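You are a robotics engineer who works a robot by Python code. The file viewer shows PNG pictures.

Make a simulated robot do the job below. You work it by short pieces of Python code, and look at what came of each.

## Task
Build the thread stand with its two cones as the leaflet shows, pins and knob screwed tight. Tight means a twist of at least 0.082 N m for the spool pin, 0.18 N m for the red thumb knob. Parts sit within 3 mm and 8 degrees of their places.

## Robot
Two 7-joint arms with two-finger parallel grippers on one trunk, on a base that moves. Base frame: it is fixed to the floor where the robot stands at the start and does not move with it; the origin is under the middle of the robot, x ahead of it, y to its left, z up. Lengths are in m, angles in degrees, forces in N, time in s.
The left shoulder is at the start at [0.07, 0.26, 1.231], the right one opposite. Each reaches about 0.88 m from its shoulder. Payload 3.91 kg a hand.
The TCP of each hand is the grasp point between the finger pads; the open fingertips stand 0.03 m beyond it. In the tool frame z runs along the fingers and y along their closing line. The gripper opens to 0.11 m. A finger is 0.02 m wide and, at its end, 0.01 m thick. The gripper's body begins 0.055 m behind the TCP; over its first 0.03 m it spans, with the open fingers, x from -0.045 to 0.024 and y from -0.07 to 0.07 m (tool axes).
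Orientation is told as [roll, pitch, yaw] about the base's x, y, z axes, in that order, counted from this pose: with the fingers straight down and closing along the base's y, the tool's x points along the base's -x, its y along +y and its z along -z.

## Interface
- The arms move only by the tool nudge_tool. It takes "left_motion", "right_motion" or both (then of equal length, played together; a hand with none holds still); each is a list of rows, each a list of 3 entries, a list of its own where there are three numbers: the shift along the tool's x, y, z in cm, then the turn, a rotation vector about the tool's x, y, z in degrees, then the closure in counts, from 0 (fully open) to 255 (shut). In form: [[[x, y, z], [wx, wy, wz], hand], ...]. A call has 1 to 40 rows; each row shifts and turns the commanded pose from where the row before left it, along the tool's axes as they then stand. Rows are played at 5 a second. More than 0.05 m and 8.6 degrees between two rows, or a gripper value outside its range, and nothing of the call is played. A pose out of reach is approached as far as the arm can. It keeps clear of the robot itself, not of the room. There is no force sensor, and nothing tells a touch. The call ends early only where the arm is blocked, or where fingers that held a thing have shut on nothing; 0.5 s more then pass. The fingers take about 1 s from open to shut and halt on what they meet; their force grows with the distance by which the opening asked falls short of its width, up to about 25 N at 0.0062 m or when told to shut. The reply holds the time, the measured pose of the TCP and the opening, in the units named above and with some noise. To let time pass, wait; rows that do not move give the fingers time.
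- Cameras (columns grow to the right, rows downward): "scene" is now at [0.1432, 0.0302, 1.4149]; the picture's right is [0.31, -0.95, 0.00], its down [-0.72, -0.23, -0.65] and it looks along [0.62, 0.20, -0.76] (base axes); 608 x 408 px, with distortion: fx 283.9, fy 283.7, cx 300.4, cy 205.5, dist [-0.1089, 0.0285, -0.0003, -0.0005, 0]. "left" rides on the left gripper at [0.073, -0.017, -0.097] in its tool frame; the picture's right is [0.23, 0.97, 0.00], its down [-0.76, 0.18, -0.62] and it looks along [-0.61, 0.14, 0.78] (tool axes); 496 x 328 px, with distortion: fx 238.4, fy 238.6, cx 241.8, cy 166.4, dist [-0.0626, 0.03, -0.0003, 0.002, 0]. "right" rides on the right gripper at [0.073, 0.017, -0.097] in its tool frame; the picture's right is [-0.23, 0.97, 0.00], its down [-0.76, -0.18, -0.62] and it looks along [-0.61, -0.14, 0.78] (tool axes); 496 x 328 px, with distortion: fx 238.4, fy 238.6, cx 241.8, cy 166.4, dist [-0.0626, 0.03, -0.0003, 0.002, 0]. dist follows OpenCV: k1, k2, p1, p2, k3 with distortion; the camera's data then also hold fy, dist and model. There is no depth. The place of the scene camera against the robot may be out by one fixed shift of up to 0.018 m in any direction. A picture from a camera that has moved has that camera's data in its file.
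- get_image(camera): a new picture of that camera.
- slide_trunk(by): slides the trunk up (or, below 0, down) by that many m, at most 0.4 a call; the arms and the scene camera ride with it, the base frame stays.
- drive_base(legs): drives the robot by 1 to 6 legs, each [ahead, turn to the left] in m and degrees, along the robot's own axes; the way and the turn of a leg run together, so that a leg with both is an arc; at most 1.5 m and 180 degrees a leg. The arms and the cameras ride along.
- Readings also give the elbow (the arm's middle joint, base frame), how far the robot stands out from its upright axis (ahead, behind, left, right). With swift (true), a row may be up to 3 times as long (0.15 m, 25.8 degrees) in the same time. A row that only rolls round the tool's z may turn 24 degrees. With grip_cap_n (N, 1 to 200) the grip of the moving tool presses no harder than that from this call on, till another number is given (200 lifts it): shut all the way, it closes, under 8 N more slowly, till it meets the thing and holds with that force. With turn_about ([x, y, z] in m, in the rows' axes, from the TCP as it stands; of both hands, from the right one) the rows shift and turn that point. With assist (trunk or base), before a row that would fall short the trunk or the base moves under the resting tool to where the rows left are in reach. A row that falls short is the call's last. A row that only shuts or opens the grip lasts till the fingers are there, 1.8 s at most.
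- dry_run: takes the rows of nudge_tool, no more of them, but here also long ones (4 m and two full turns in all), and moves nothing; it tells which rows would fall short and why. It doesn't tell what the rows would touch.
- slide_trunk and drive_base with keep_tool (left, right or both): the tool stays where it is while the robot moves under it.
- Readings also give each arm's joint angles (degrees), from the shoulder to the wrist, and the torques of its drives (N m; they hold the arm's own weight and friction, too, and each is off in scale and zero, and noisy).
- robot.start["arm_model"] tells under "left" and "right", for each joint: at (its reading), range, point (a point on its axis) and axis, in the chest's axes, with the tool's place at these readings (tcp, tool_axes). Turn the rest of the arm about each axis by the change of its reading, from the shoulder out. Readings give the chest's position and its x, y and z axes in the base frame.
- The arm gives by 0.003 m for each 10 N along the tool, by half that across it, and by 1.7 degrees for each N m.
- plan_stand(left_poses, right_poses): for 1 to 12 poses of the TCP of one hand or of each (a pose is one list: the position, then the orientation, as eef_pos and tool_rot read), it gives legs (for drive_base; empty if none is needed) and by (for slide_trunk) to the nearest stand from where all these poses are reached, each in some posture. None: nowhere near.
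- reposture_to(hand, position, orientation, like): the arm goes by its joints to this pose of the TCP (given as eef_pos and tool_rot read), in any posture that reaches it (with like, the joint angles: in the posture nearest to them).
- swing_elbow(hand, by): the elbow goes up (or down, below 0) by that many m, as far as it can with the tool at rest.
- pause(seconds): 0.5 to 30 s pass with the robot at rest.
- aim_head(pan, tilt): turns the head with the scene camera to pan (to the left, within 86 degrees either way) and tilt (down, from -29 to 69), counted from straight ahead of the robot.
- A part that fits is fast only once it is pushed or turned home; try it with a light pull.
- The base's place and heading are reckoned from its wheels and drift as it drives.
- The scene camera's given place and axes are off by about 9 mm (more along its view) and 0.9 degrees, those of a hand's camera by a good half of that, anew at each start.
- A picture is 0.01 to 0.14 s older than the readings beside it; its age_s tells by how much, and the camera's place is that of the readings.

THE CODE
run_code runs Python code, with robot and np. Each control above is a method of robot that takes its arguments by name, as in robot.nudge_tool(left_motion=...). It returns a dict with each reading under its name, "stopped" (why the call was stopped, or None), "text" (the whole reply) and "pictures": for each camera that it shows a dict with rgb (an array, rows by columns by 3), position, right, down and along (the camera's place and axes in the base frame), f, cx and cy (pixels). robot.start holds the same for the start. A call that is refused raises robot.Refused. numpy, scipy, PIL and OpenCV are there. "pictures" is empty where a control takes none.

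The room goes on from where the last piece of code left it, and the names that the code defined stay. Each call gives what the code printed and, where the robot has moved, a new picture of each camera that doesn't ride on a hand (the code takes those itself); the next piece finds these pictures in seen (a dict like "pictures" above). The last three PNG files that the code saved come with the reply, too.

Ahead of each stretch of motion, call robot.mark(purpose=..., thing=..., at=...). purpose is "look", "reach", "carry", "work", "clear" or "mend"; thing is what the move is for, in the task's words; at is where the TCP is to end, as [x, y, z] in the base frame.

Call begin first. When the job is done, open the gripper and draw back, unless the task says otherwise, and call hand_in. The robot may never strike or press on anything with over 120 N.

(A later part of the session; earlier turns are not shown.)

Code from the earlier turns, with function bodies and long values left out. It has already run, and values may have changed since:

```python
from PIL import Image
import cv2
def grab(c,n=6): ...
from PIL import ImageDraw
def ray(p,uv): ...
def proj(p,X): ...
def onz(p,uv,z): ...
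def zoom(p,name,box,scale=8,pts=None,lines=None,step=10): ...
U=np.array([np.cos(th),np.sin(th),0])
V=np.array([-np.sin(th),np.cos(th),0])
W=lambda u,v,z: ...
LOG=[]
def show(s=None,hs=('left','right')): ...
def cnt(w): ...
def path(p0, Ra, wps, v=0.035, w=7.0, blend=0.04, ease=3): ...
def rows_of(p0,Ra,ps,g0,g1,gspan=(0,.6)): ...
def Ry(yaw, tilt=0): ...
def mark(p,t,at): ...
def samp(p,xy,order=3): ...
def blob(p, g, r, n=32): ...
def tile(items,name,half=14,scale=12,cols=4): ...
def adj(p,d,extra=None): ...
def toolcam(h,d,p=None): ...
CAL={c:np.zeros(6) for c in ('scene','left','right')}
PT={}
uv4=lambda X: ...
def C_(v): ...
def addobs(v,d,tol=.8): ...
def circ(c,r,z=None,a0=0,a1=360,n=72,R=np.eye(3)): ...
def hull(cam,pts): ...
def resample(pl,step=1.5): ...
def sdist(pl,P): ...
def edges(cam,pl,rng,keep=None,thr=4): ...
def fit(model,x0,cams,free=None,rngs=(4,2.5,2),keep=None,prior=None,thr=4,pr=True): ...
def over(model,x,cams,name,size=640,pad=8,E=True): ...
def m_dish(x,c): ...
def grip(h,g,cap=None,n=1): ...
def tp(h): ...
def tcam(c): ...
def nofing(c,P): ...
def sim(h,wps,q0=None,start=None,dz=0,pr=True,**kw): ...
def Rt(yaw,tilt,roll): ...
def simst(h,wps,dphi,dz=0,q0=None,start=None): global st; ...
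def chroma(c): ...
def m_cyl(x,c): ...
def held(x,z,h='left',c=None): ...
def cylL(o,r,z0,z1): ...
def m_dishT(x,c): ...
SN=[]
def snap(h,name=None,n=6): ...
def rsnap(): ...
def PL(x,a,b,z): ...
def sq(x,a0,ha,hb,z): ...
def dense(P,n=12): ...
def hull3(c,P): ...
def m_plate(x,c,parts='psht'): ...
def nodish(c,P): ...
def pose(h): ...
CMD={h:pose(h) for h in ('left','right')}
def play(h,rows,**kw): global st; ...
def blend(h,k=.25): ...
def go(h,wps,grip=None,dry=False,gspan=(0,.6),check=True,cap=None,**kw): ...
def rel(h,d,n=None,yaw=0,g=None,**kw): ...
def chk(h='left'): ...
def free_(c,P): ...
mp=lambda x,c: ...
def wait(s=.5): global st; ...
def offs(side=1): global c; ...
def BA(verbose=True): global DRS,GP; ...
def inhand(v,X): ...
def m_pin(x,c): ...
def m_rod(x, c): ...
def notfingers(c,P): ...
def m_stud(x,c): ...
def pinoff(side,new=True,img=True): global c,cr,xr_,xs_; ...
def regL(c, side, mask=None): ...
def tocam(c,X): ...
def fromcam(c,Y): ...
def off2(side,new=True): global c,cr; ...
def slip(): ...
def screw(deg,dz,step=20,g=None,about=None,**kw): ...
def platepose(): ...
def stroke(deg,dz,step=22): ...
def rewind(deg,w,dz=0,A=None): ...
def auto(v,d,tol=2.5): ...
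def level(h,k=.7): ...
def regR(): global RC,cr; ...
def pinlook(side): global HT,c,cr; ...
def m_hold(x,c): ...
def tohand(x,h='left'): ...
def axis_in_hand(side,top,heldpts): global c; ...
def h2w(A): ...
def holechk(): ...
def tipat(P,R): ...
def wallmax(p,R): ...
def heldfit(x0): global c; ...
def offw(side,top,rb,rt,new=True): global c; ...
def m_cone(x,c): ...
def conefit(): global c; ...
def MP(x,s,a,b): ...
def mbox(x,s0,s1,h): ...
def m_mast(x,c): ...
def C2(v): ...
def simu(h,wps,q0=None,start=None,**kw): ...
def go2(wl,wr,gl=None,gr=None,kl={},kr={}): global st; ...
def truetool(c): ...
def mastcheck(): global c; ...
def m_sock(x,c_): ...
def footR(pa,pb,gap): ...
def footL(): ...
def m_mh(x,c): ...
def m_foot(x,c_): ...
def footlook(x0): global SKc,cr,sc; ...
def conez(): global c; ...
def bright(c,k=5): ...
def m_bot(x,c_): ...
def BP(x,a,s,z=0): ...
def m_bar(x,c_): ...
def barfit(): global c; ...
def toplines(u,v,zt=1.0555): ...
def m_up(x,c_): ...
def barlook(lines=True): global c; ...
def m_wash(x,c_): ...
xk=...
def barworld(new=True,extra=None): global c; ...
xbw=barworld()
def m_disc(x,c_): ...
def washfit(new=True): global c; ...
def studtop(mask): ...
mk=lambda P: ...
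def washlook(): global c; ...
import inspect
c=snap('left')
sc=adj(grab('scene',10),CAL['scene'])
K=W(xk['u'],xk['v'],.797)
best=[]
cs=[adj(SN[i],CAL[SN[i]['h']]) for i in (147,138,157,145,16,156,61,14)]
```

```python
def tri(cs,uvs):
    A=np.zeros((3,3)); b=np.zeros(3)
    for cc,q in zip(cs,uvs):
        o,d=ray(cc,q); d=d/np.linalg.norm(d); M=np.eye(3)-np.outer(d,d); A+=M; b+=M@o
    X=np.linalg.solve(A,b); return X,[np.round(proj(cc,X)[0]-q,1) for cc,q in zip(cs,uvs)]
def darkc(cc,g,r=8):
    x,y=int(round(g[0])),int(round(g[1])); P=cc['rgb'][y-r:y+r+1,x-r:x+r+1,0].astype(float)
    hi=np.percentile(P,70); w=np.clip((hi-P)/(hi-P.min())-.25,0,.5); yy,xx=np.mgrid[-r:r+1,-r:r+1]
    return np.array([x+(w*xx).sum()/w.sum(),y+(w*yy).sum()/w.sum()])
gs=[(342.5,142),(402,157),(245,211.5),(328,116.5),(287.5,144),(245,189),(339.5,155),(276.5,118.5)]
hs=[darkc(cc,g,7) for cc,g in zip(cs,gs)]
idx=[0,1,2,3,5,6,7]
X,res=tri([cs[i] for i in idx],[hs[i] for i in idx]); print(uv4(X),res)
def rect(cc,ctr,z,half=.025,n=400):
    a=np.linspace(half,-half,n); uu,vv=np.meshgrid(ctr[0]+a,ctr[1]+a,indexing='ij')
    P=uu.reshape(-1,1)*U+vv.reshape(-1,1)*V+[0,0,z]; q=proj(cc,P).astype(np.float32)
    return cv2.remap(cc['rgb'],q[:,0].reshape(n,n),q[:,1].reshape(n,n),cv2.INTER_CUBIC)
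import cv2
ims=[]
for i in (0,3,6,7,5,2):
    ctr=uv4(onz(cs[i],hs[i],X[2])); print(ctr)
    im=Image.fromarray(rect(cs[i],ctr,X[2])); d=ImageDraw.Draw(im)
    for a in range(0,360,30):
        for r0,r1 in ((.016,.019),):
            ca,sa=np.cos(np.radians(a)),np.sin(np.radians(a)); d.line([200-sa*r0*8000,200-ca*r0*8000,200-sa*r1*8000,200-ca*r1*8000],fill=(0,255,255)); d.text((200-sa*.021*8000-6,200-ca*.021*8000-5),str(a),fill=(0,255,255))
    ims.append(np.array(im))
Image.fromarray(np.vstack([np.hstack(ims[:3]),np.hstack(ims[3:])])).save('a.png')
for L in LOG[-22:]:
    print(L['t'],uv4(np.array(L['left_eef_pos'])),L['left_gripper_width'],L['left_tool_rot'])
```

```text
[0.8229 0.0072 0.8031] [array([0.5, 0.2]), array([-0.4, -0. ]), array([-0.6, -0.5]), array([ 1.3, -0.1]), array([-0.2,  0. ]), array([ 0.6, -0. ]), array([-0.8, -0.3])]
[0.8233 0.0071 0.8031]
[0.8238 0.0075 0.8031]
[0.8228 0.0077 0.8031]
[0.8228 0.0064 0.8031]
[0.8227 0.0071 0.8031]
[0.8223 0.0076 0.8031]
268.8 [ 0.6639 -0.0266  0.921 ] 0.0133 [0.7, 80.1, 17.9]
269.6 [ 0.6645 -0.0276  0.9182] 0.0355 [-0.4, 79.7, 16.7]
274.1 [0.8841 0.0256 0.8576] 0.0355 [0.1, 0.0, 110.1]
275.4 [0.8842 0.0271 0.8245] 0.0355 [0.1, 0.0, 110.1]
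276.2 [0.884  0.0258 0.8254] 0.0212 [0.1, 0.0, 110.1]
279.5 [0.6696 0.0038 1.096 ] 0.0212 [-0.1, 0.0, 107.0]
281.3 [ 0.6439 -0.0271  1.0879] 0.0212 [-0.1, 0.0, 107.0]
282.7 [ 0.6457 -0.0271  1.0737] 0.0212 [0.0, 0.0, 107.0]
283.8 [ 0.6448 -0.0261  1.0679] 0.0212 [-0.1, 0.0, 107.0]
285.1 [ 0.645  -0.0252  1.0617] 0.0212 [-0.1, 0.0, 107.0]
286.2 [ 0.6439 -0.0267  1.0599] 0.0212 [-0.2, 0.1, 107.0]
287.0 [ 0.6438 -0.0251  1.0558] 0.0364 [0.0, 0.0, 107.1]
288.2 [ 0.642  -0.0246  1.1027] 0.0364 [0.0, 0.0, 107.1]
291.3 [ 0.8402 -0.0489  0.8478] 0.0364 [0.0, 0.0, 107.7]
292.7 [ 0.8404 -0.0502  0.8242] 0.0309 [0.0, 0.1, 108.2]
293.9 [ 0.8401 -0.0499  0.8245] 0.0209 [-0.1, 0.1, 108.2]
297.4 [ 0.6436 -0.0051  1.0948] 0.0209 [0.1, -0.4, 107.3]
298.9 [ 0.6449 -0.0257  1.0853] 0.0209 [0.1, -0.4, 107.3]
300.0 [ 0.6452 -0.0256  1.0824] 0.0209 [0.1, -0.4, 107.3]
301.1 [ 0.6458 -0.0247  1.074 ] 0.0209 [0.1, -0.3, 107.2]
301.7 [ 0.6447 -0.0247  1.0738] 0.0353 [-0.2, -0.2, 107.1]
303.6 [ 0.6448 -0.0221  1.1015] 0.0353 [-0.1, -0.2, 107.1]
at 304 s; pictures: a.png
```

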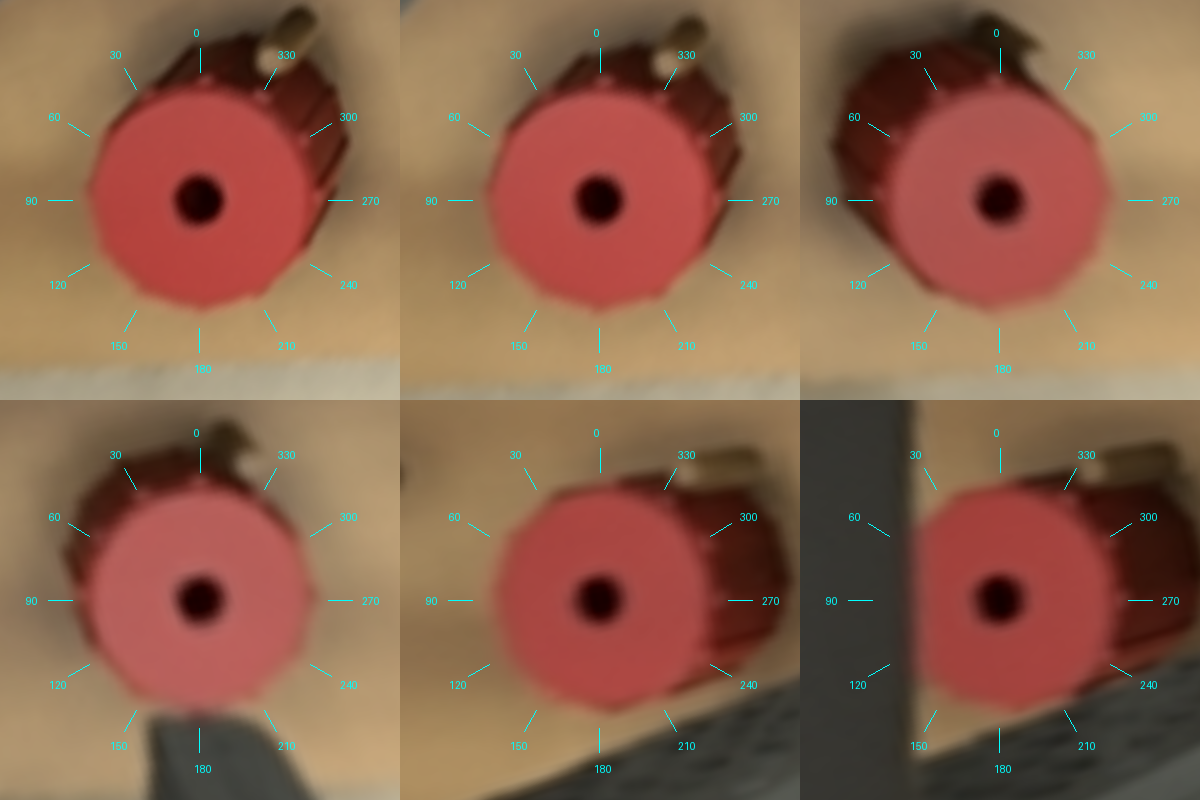

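```python
KX=uv4(X)
def klines(z0,z1,r=.0138):
    o=W(KX[0],KX[1],0); return dict(lines=[circ(o,r,z0),circ(o,r,z1)])
its=[]
for i in (1,2,5,0):
    o=onz(cs[i],hs[i],X[2]); o[2]=0
    its.append((cs[i],proj(cs[i],K)[0],dict(lines=[circ(o,.014,X[2]),circ(o,.0145,X[2]-.010),circ(o,.0145,X[2]-.015)])))
tile(its,'a.png',half=36,scale=9,cols=2)
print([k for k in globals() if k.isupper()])
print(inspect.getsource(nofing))
```

```text
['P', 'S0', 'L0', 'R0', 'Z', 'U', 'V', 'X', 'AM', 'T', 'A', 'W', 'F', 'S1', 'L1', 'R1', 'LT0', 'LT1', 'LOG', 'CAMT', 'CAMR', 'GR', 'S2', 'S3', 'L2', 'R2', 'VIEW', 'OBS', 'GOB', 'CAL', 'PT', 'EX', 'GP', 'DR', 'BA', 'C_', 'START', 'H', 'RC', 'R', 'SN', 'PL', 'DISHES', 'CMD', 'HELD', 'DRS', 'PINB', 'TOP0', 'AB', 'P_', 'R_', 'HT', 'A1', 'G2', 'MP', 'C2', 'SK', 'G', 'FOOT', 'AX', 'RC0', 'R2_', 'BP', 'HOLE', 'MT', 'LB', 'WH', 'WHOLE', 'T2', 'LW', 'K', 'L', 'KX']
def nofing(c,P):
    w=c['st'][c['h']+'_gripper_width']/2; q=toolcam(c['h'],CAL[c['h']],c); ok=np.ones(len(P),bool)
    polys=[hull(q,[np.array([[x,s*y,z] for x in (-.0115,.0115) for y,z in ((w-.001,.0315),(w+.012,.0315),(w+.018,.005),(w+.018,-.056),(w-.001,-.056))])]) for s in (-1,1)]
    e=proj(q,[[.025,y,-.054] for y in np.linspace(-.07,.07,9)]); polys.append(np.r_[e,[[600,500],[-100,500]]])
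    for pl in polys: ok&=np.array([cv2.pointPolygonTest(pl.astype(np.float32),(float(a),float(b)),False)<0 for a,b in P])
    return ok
at 304 s; pictures: a.png
```

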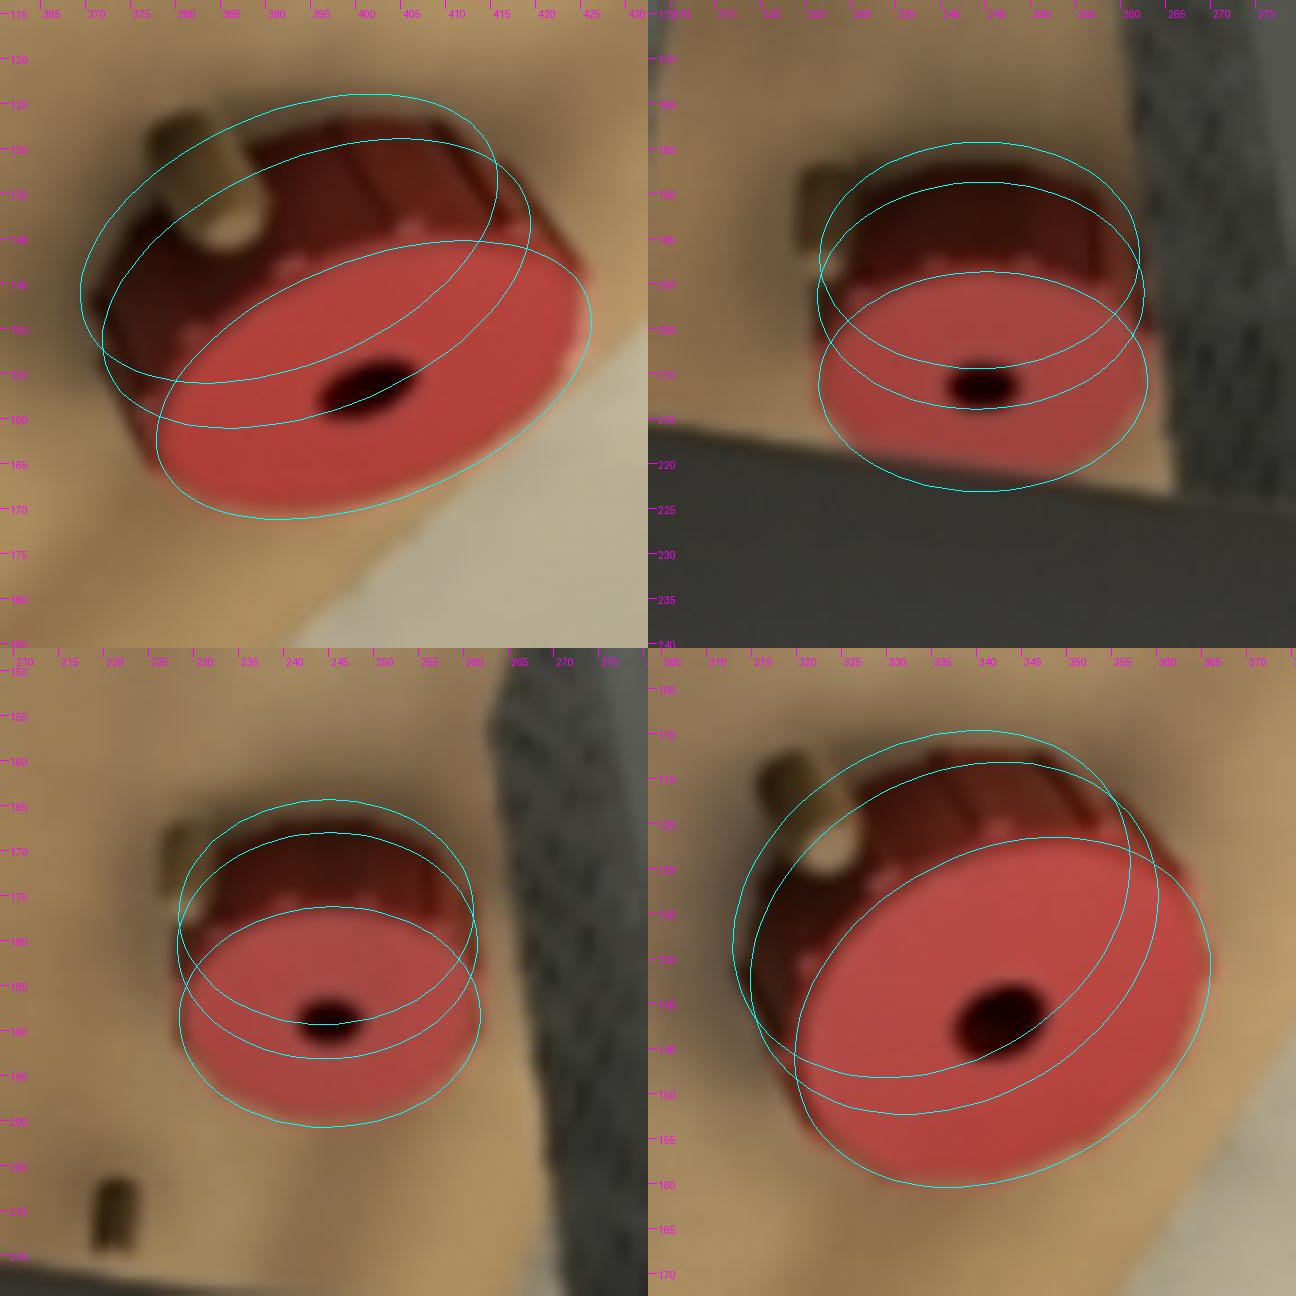

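```python
mark('reach','red thumb knob',W(.823,.0072,.8235))
go('left',[(W(.775,-.012,1.10),Ry(115)),(W(.823,.0072,.90),Ry(165)),(W(.823,.0072,.848),Ry(165))],grip=cnt(.042),cap=200)
chk()
c=snap('left'); Image.fromarray(c['rgb']).resize((992,656),Image.BICUBIC).save('a.png')
hk=darkc(c,proj(c,X)[0],9); hk=darkc(c,hk,8); print(hk,uv4(onz(c,hk,X[2])))
tc=tcam(c); zt=X[2]-pose('left')[0][2]; print('hand frame',uv4(onz(tc,hk,zt)))
```

```text
tcp [0.8235 0.0067 0.8482] [  -0.06    0.29 -195.12] -cmd [ 0.4 -0.4  0.1] w 0.0424 tq [19.58, 1.17, 4.34, 2.34, -0.16, 0.06, 0.02] q7 -4.6 t 307.2
[237.5364 127.4473] [0.8233 0.0072 0.8031]
hand frame [ 0.0003 -0.0004 -0.045 ]
at 307 s; pictures: scene, a.png
```

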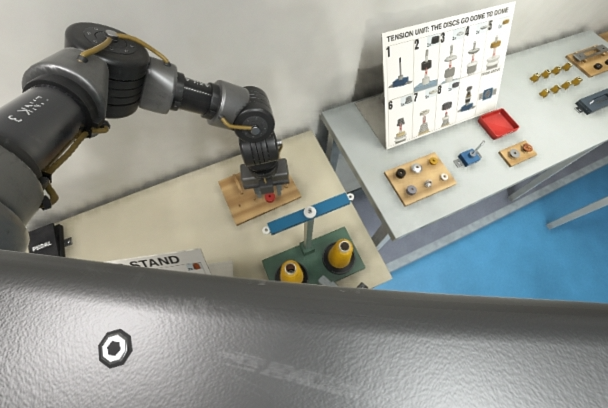

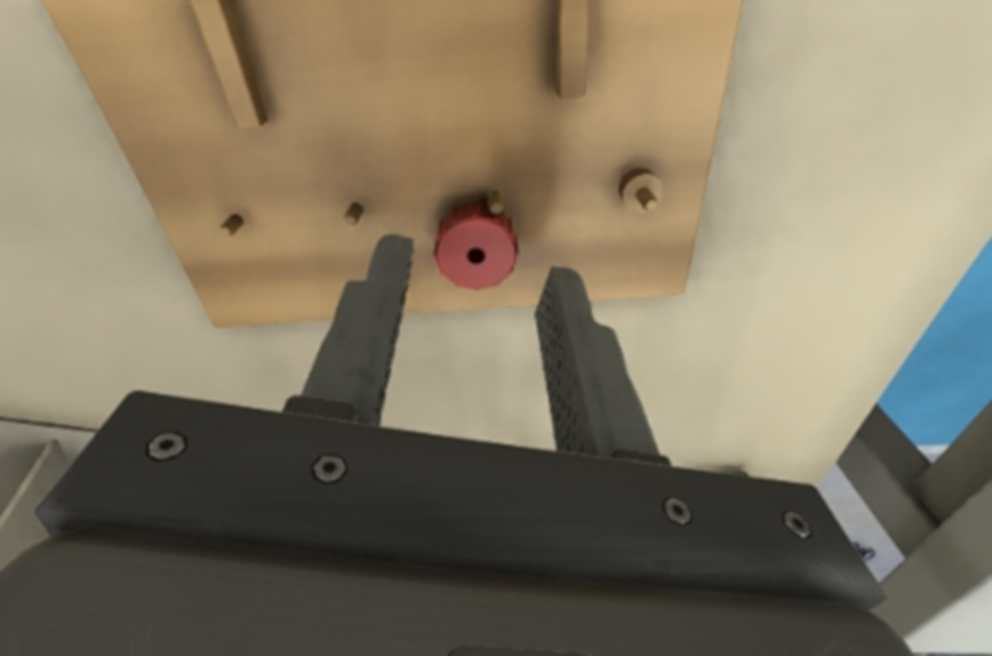

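```python
rel('left',(0,0,.8233-CMD['left'][0][2]),n=4,g=cnt(.038)); chk()
c=snap('left'); zoom(c,'a.png',(170,90,320,200),7)
hk=darkc(c,proj(c,X)[0],10); hk=darkc(c,hk,10); print(hk,uv4(onz(c,hk,X[2])))
tc=tcam(c); zt=X[2]-pose('left')[0][2]; print('hand frame',uv4(onz(tc,hk,zt)))
print('axis px',proj(tc,[[0,0,z] for z in (-.019,-.020,-.021,-.022)]))
```

```text
tcp [0.8214 0.0063 0.8231] [  -0.05    0.34 -195.2 ] -cmd [-1.7 -0.7 -0.2] w 0.0396 tq [18.42, 0.82, 4.4, 1.93, -0.2, 0.08, 0.14] q7 -7.3 t 308.4
[237.7219 146.036 ] [0.8229 0.0066 0.8031]
hand frame [-0.0007 -0.0004 -0.02  ]
axis px [[238.1328 148.0437]
 [238.1335 147.131 ]
 [238.1343 146.2283]
 [238.1351 145.3354]]
at 308 s; pictures: scene, a.png
```

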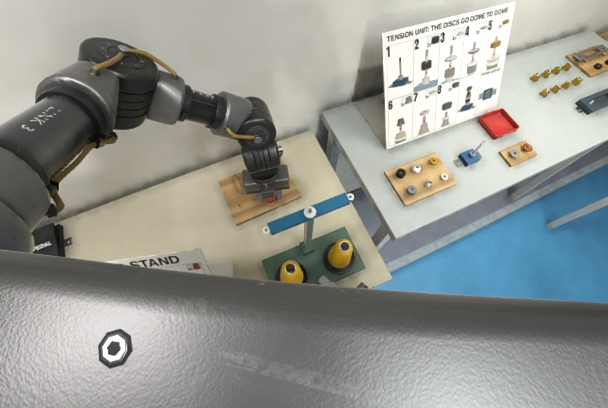

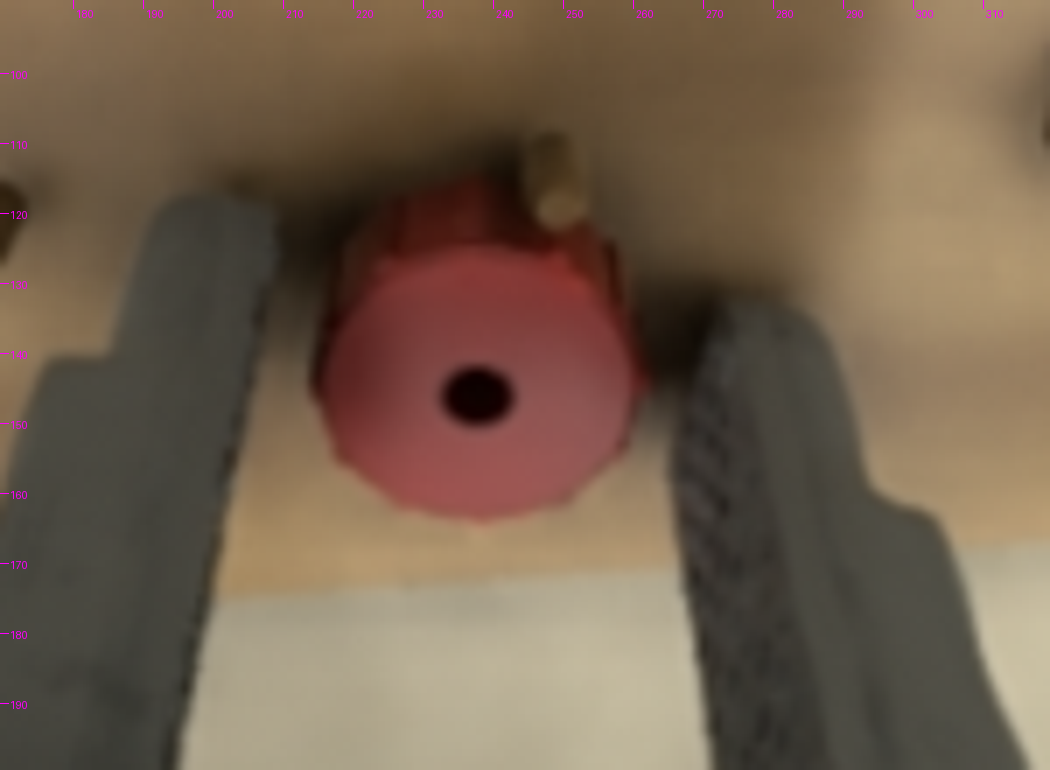

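```python
grip('left',255,cap=200); chk()
c=snap('left'); zoom(c,'a.png',(170,90,320,200),7)
hk=darkc(c,hk,10); hk=darkc(c,hk,10); print(hk,uv4(onz(c,hk,X[2])))
tc=tcam(c); zt=X[2]-pose('left')[0][2]; print('hand frame',uv4(onz(tc,hk,zt)))
KW=[(W(.823,.007,.87),Ry(165)),(W(.775,-.02,1.10),Ry(230)),(W(.69,-.045,1.108),Ry(270)),(W(.645,-.047,1.098),Ry(270))]
sim('left',KW); go('left',KW,dry=True)
```

```text
tcp [0.8217 0.0067 0.823 ] [  -0.06    0.35 -194.74] -cmd [-1.4 -0.4 -0.3] w 0.0279 tq [18.92, 0.48, 4.48, 2.15, -0.24, 0.04, 0.16] q7 -6.8 t 309.0
[238.2797 146.9175] [0.8231 0.0067 0.8031]
hand frame [-0.0002  0.     -0.0199]
left 21 rows; q [ 92.  -4. -96. 123. -84.  -1. 155.] err 0.000 elbow [0.84 0.08 1.39] leaflet 0.24 
    min [  70.   -4. -121.   81.  -84.  -14.   -6.] max [ 94.  15. -96. 123. -53.   0. 155.]
DRY 21 every row is in reach
at 309 s; pictures: scene, a.png
```

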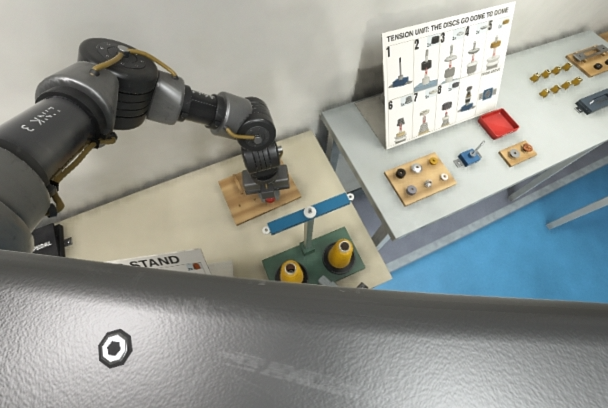

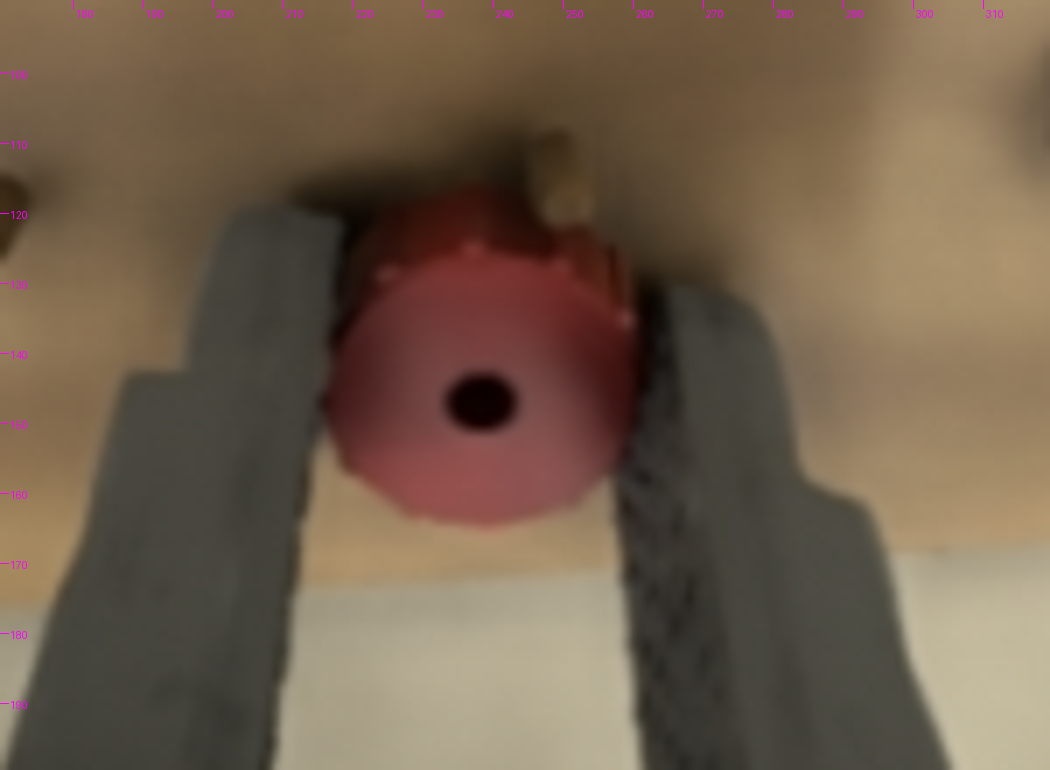

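```python
HK=hk.copy()
KW=[(W(.8225,.007,.87),Ry(165)),(W(.775,-.012,1.11),Ry(235)),(W(.645,-.025,1.128),Ry(274))]
q=sim('left',KW)
assert abs(q[6])<172
mark('carry','red thumb knob',W(.645,-.025,1.081))
go('left',KW); chk()
c=snap('left'); Image.fromarray(c['rgb']).resize((992,656),Image.BICUBIC).save('a.png')
zoom(c,'b.png',(190,80,290,180),9,lines=[circ(W(.645,-.025,0),.0111,1.045),circ(W(.645,-.025,0),.003,1.0565)])
hk=darkc(c,hk,10); hk=darkc(c,hk,10); print(hk,HK)
sc=adj(grab('scene',10),CAL['scene']); sc['h']='scene'; zoom(sc,'c.png',(255,160,365,250),9)
```

```text
left 20 rows; q [ 97.  -1. -94. 129. -83.   3. 164.] err 0.000 elbow [0.85 0.09 1.42] leaflet 0.24 
    min [  70.   -1. -121.   81.  -83.  -14.   -6.] max [ 97.  16. -94. 129. -53.   3. 164.]
tcp [ 0.6444 -0.026   1.1283] [  0.04  -0.09 -86.32] -cmd [-0.5 -0.7  0.2] w 0.0279 tq [16.22, 2.13, 4.99, -0.59, -0.25, 0.18, 0.13] q7 163.7 t 313.5
[238.3086 147.179 ] [238.2797 146.9175]
at 313 s; pictures: scene, a.png, b.png, c.png
```

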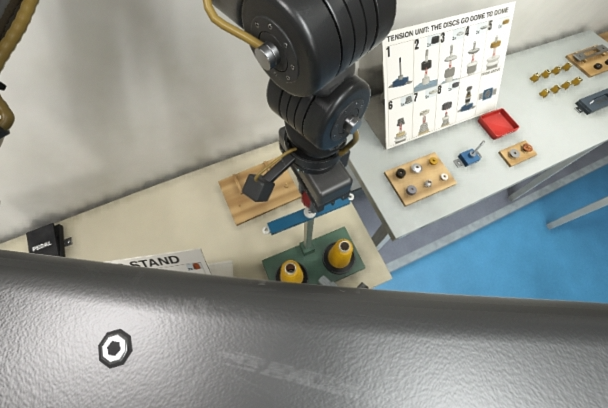

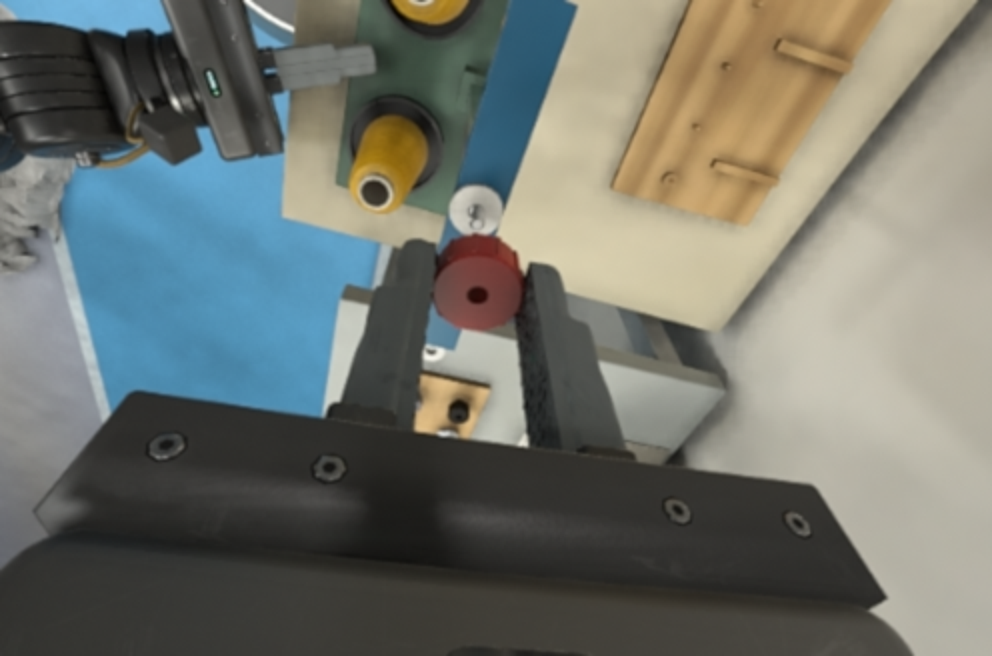

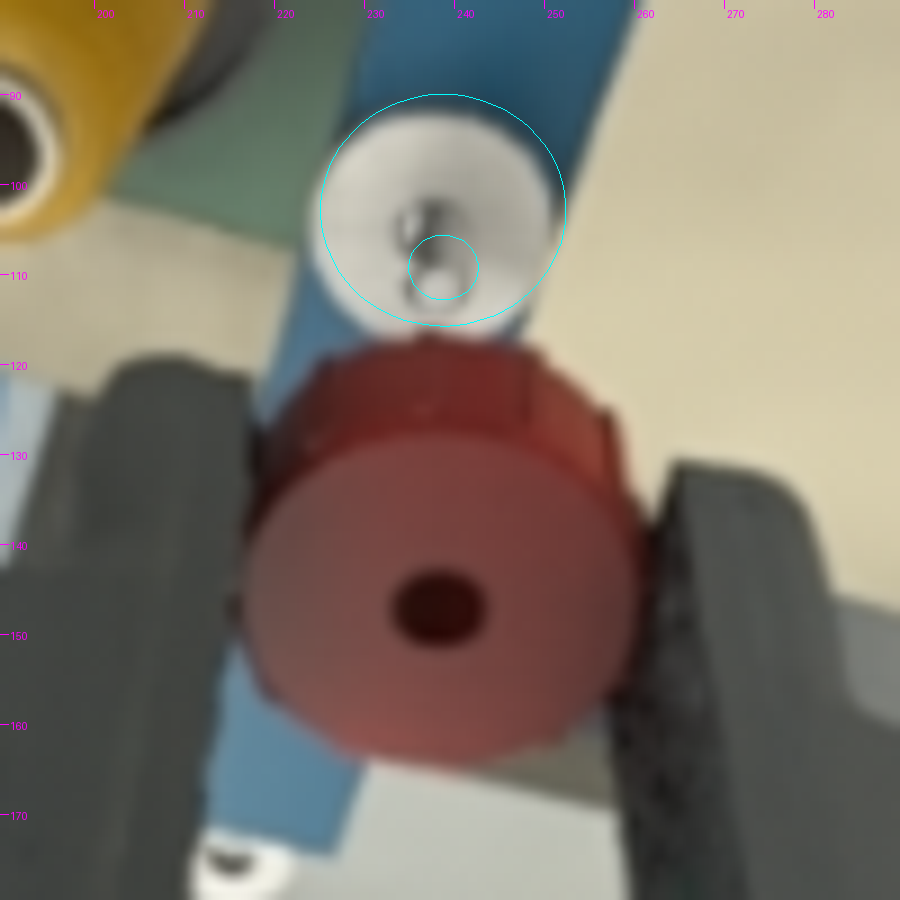

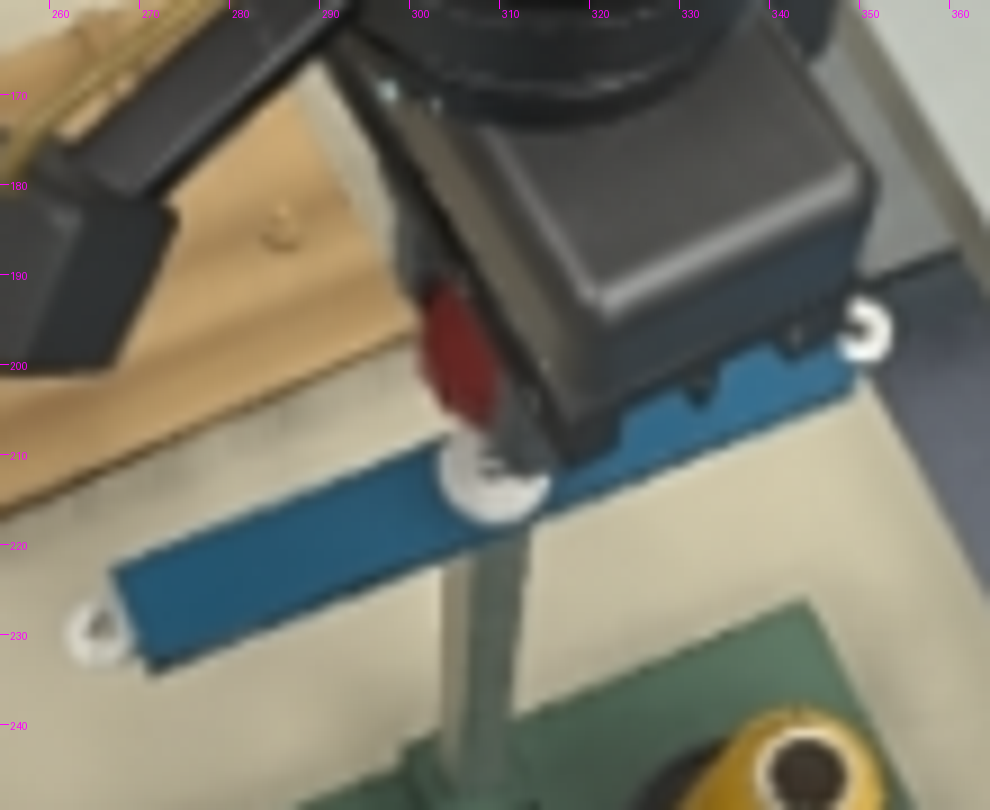

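```python
C_HOV=c
noknob=lambda P:np.hypot(P[:,0]-239,P[:,1]-141)>28
kp=lambda c_,P:nofing(c_,P)&noknob(P)
xw=fit(m_wash,dict(u=.6442,v=-.0265,z=1.045,r=.011,t=.002),[c],free=['u','v','r'],keep=kp)
print('stud top',uv4(onz(c,(238.0,111.3),1.0565)))
tc=tcam(c); zt=1.0565-pose('left')[0][2]; print('hand frame stud',uv4(onz(tc,(238.0,111.3),zt)),' washer-tcp',np.array([xw['u'],xw['v']])-uv4(pose('left')[0])[:2])
# opposite view (yaw 89) for the height
cprev=adj(SN[-5],CAL['left']); print(uv4(np.array(SN[-5]['st']['left_eef_pos'])))
xw1=fit(m_wash,dict(u=.645,v=-.025,z=1.045,r=.011,t=.002),[cprev],free=['u','v','r'],keep=nofing)
xw2=fit(m_wash,dict(xw),[c,cprev],free=['u','v','z','r'],keep=lambda c_,P:nofing(c_,P)&(noknob(P) if c_ is c else True))
print(xbw); xb0=barworld(False,noknob); over(m_bar,xb0,[c],'a.png',size=900)
print(uv4(CMD['left'][0]))
```

```text
{'u': 0.6448, 'v': -0.0275, 'r': 0.0111} n 42 med 0.17
stud top [ 0.6449 -0.0268  1.0565]
hand frame stud [ 0.0006 -0.     -0.0718]  washer-tcp [ 0.0004 -0.0015]
[ 0.6448 -0.0221  1.1015]
{'u': 0.6438, 'v': -0.0247, 'r': 0.011} n 62 med 0.15
{'u': 0.6442, 'v': -0.0262, 'z': 1.048, 'r': 0.0108} n 104 med 0.18
{'u': np.float64(0.6457251811506436), 'v': np.float64(-0.02388612049581825), 'z': np.float64(1.0409573531873493), 'yaw': np.float64(-0.0013600144763127161), 'w': np.float64(0.010901274478648587), 'L': np.float64(0.07769319850773256), 't': np.float64(0.010062545400962759), 'hh': np.float64(0.005101754048349418)}
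{'u': 0.6457, 'v': -0.0234, 'z': 1.0403, 'yaw': -0.0013} n 203 med 0.23
[ 0.6448 -0.0252  1.1281]
at 313 s; pictures: a.png
```

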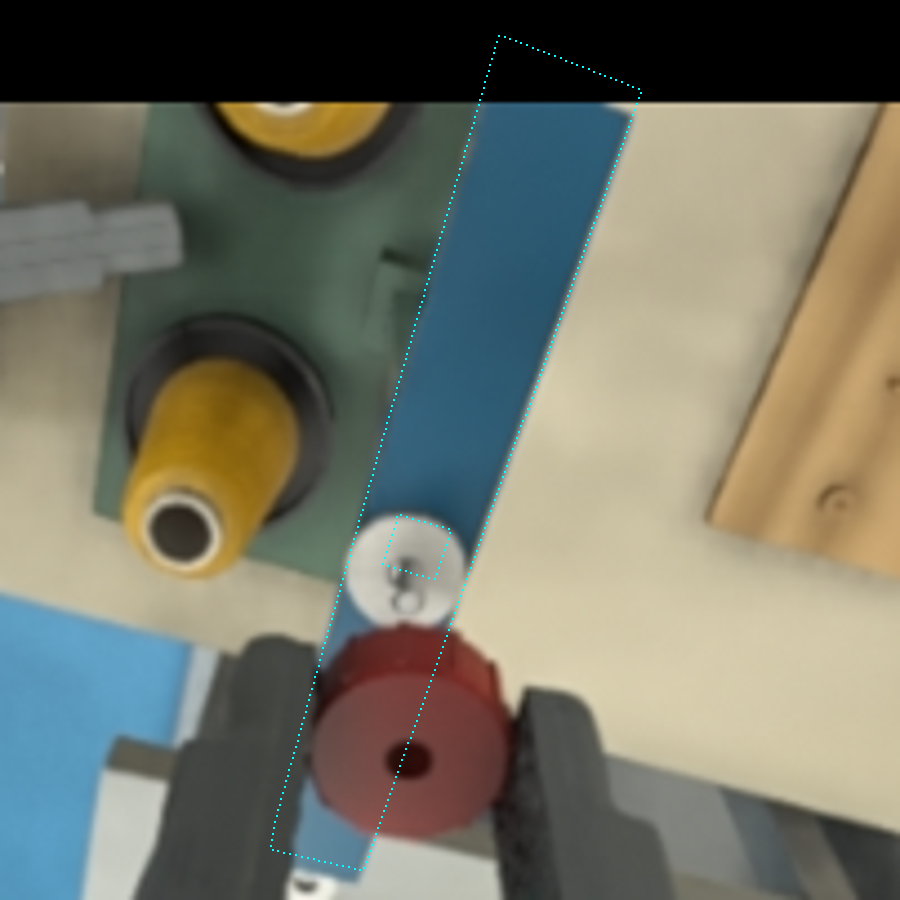

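```python
xb0=fit(m_bar,dict(xbw,v=-.027,z=1.043),[c],free=['u','v','z','yaw'],keep=kp,rngs=(4,3,2,1.5),thr=2); over(m_bar,xb0,[c],'a.png',size=900)
xb1=fit(m_bar,dict(xbw,v=-.025,z=1.043),[cprev],free=['u','v','z','yaw'],keep=nofing,rngs=(4,3,2,1.5),thr=2)
xb2=fit(m_bar,dict(xb0),[c,cprev],free=['u','v','z','yaw','w','L'],keep=lambda c_,P:nofing(c_,P)&(noknob(P) if c_ is c else True),rngs=(4,3,2,1.5),thr=2)
for xb in (xb0,xb2):
    fit(m_wash,dict(xw,z=xb['z']+.002),[c],free=['u','v','r'],keep=kp)
print(uv4(pose('left')[0]))
```

```text
{'u': 0.6456, 'v': -0.0276, 'z': 1.04, 'yaw': -0.0014} n 205 med 0.17
{'u': 0.6442, 'v': -0.0232, 'z': 1.0407, 'yaw': -0.0015} n 307 med 0.25
{'u': 0.6448, 'v': -0.0252, 'z': 1.0461, 'yaw': -0.0015, 'w': 0.0106, 'L': 0.0751} n 516 med 0.24
{'u': 0.6453, 'v': -0.0288, 'r': 0.0113} n 42 med 0.15
{'u': 0.6445, 'v': -0.0262, 'r': 0.0109} n 42 med 0.17
[ 0.6444 -0.026   1.1283]
at 313 s; pictures: a.png
```

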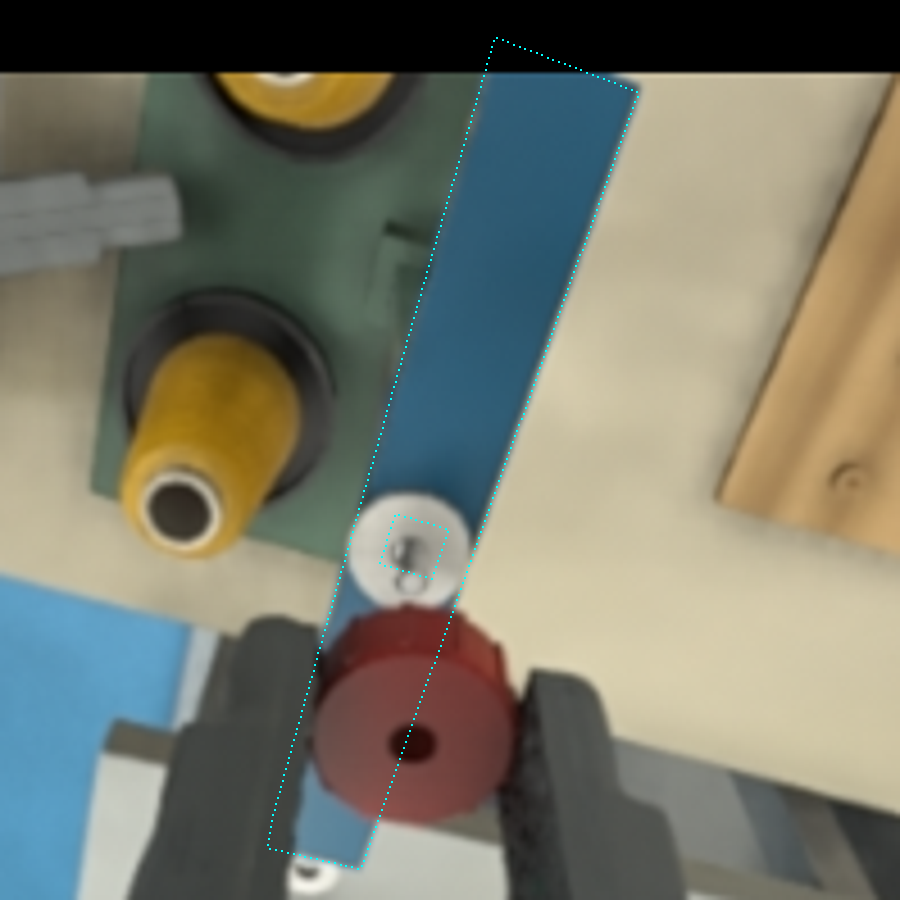

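```python
d=np.array([.6446,-.0260,1.095])-uv4(CMD['left'][0]); rel('left',d,n=4); chk()
c=snap('left'); Image.fromarray(c['rgb']).resize((992,656),Image.BICUBIC).save('a.png')
xb3=fit(m_bar,dict(xb2),[c],free=['u','v','z','yaw'],keep=kp,rngs=(4,3,2,1.5),thr=2)
xb3=fit(m_bar,dict(xb2),[c],free=['u','v','yaw'],keep=kp,rngs=(4,3,2,1.5),thr=2)
xb3=fit(m_bar,dict(xb2),[C_HOV],free=['u','v','yaw'],keep=kp,rngs=(4,3,2,1.5),thr=2)
zoom(c,'b.png',(190,90,290,200),9,lines=[circ(W(.6445,-.0262,0),.0109,1.048),circ(W(.6448,-.0275,0),.0111,1.045)])
sc=adj(grab('scene',10),CAL['scene']); sc['h']='scene'; SC0=sc; zoom(sc,'c.png',(255,160,365,250),9)
RC1=snap('right')
```

```text
tcp [ 0.6462 -0.0251  1.0948] [  0.09  -0.06 -85.93] -cmd [ 1.6  0.9 -0.1] w 0.0279 tq [15.0, 2.49, 5.52, 0.21, -0.16, 0.18, 0.07] q7 162.5 t 314.7
{'u': 0.6457, 'v': -0.0245, 'z': 1.0434, 'yaw': -0.0015} n 201 med 0.23
{'u': 0.6452, 'v': -0.0245, 'yaw': -0.0014} n 198 med 0.22
{'u': 0.6449, 'v': -0.0249, 'yaw': -0.0014} n 206 med 0.2
at 315 s; pictures: scene, a.png, b.png, c.png
```

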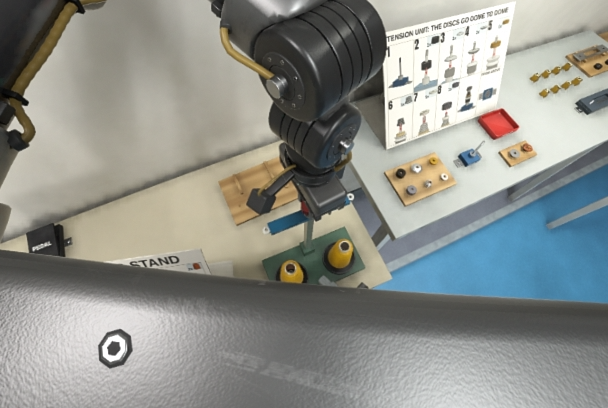

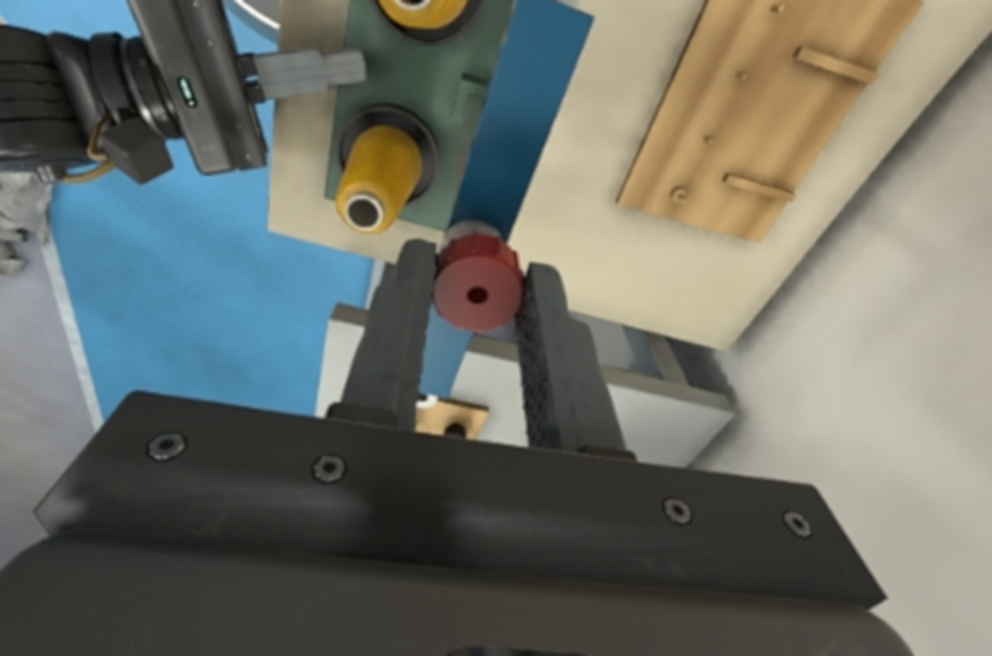

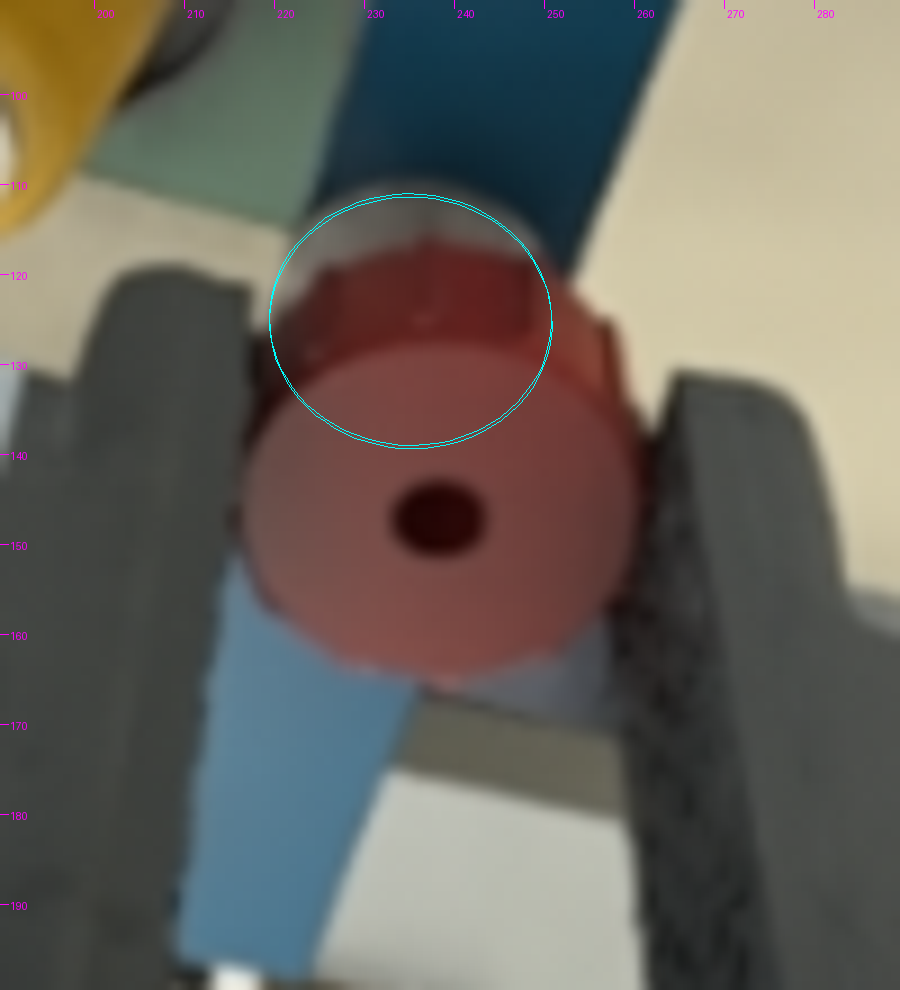

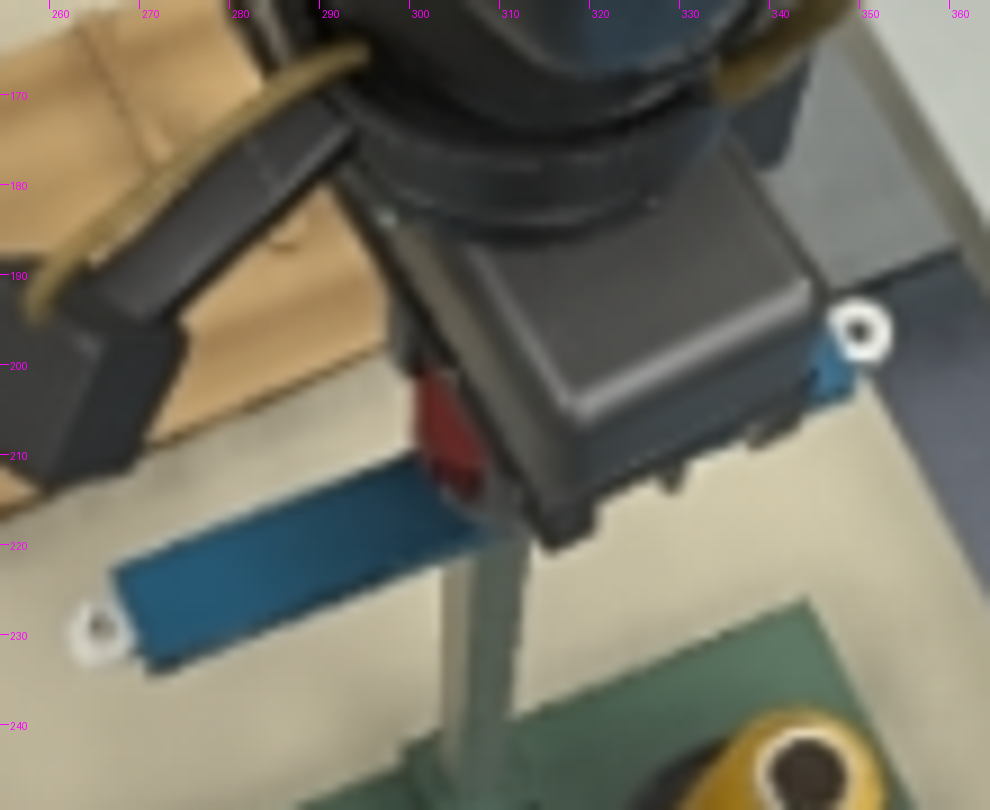

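```python
def kstate(save=True):
    global c,hk
    c=snap('left'); T_=uv4(pose('left')[0])
    b=fit(m_bar,dict(xb2),[c],free=['u','v','yaw'],keep=kp,rngs=(4,3,2,1.5),thr=2)
    print('bar-tcp mm',(np.array([b['u'],b['v']])-T_[:2])*1000)
    hk=darkc(c,hk,10); hk=darkc(c,hk,10); print('hole',hk,HK)
    if save: zoom(c,'b.png',(190,90,290,200),8,lines=[circ(W(.6445,-.0257,0),.0109,1.048)])
rel('left',(-.0004,0,-.003),n=2); chk(); kstate()
```

```text
tcp [ 0.6456 -0.0269  1.091 ] [  0.1   -0.04 -85.87] -cmd [ 1.4 -0.8 -1. ] w 0.0279 tq [15.57, 2.0, 4.91, 0.15, -0.28, 0.13, 0.09] q7 162.2 t 315.4
{'u': 0.6462, 'v': -0.0247, 'yaw': -0.0012} n 201 med 0.2
bar-tcp mm [0.6105 2.2175]
hole [238.2729 147.1826] [238.2797 146.9175]
at 315 s; pictures: scene, b.png
```

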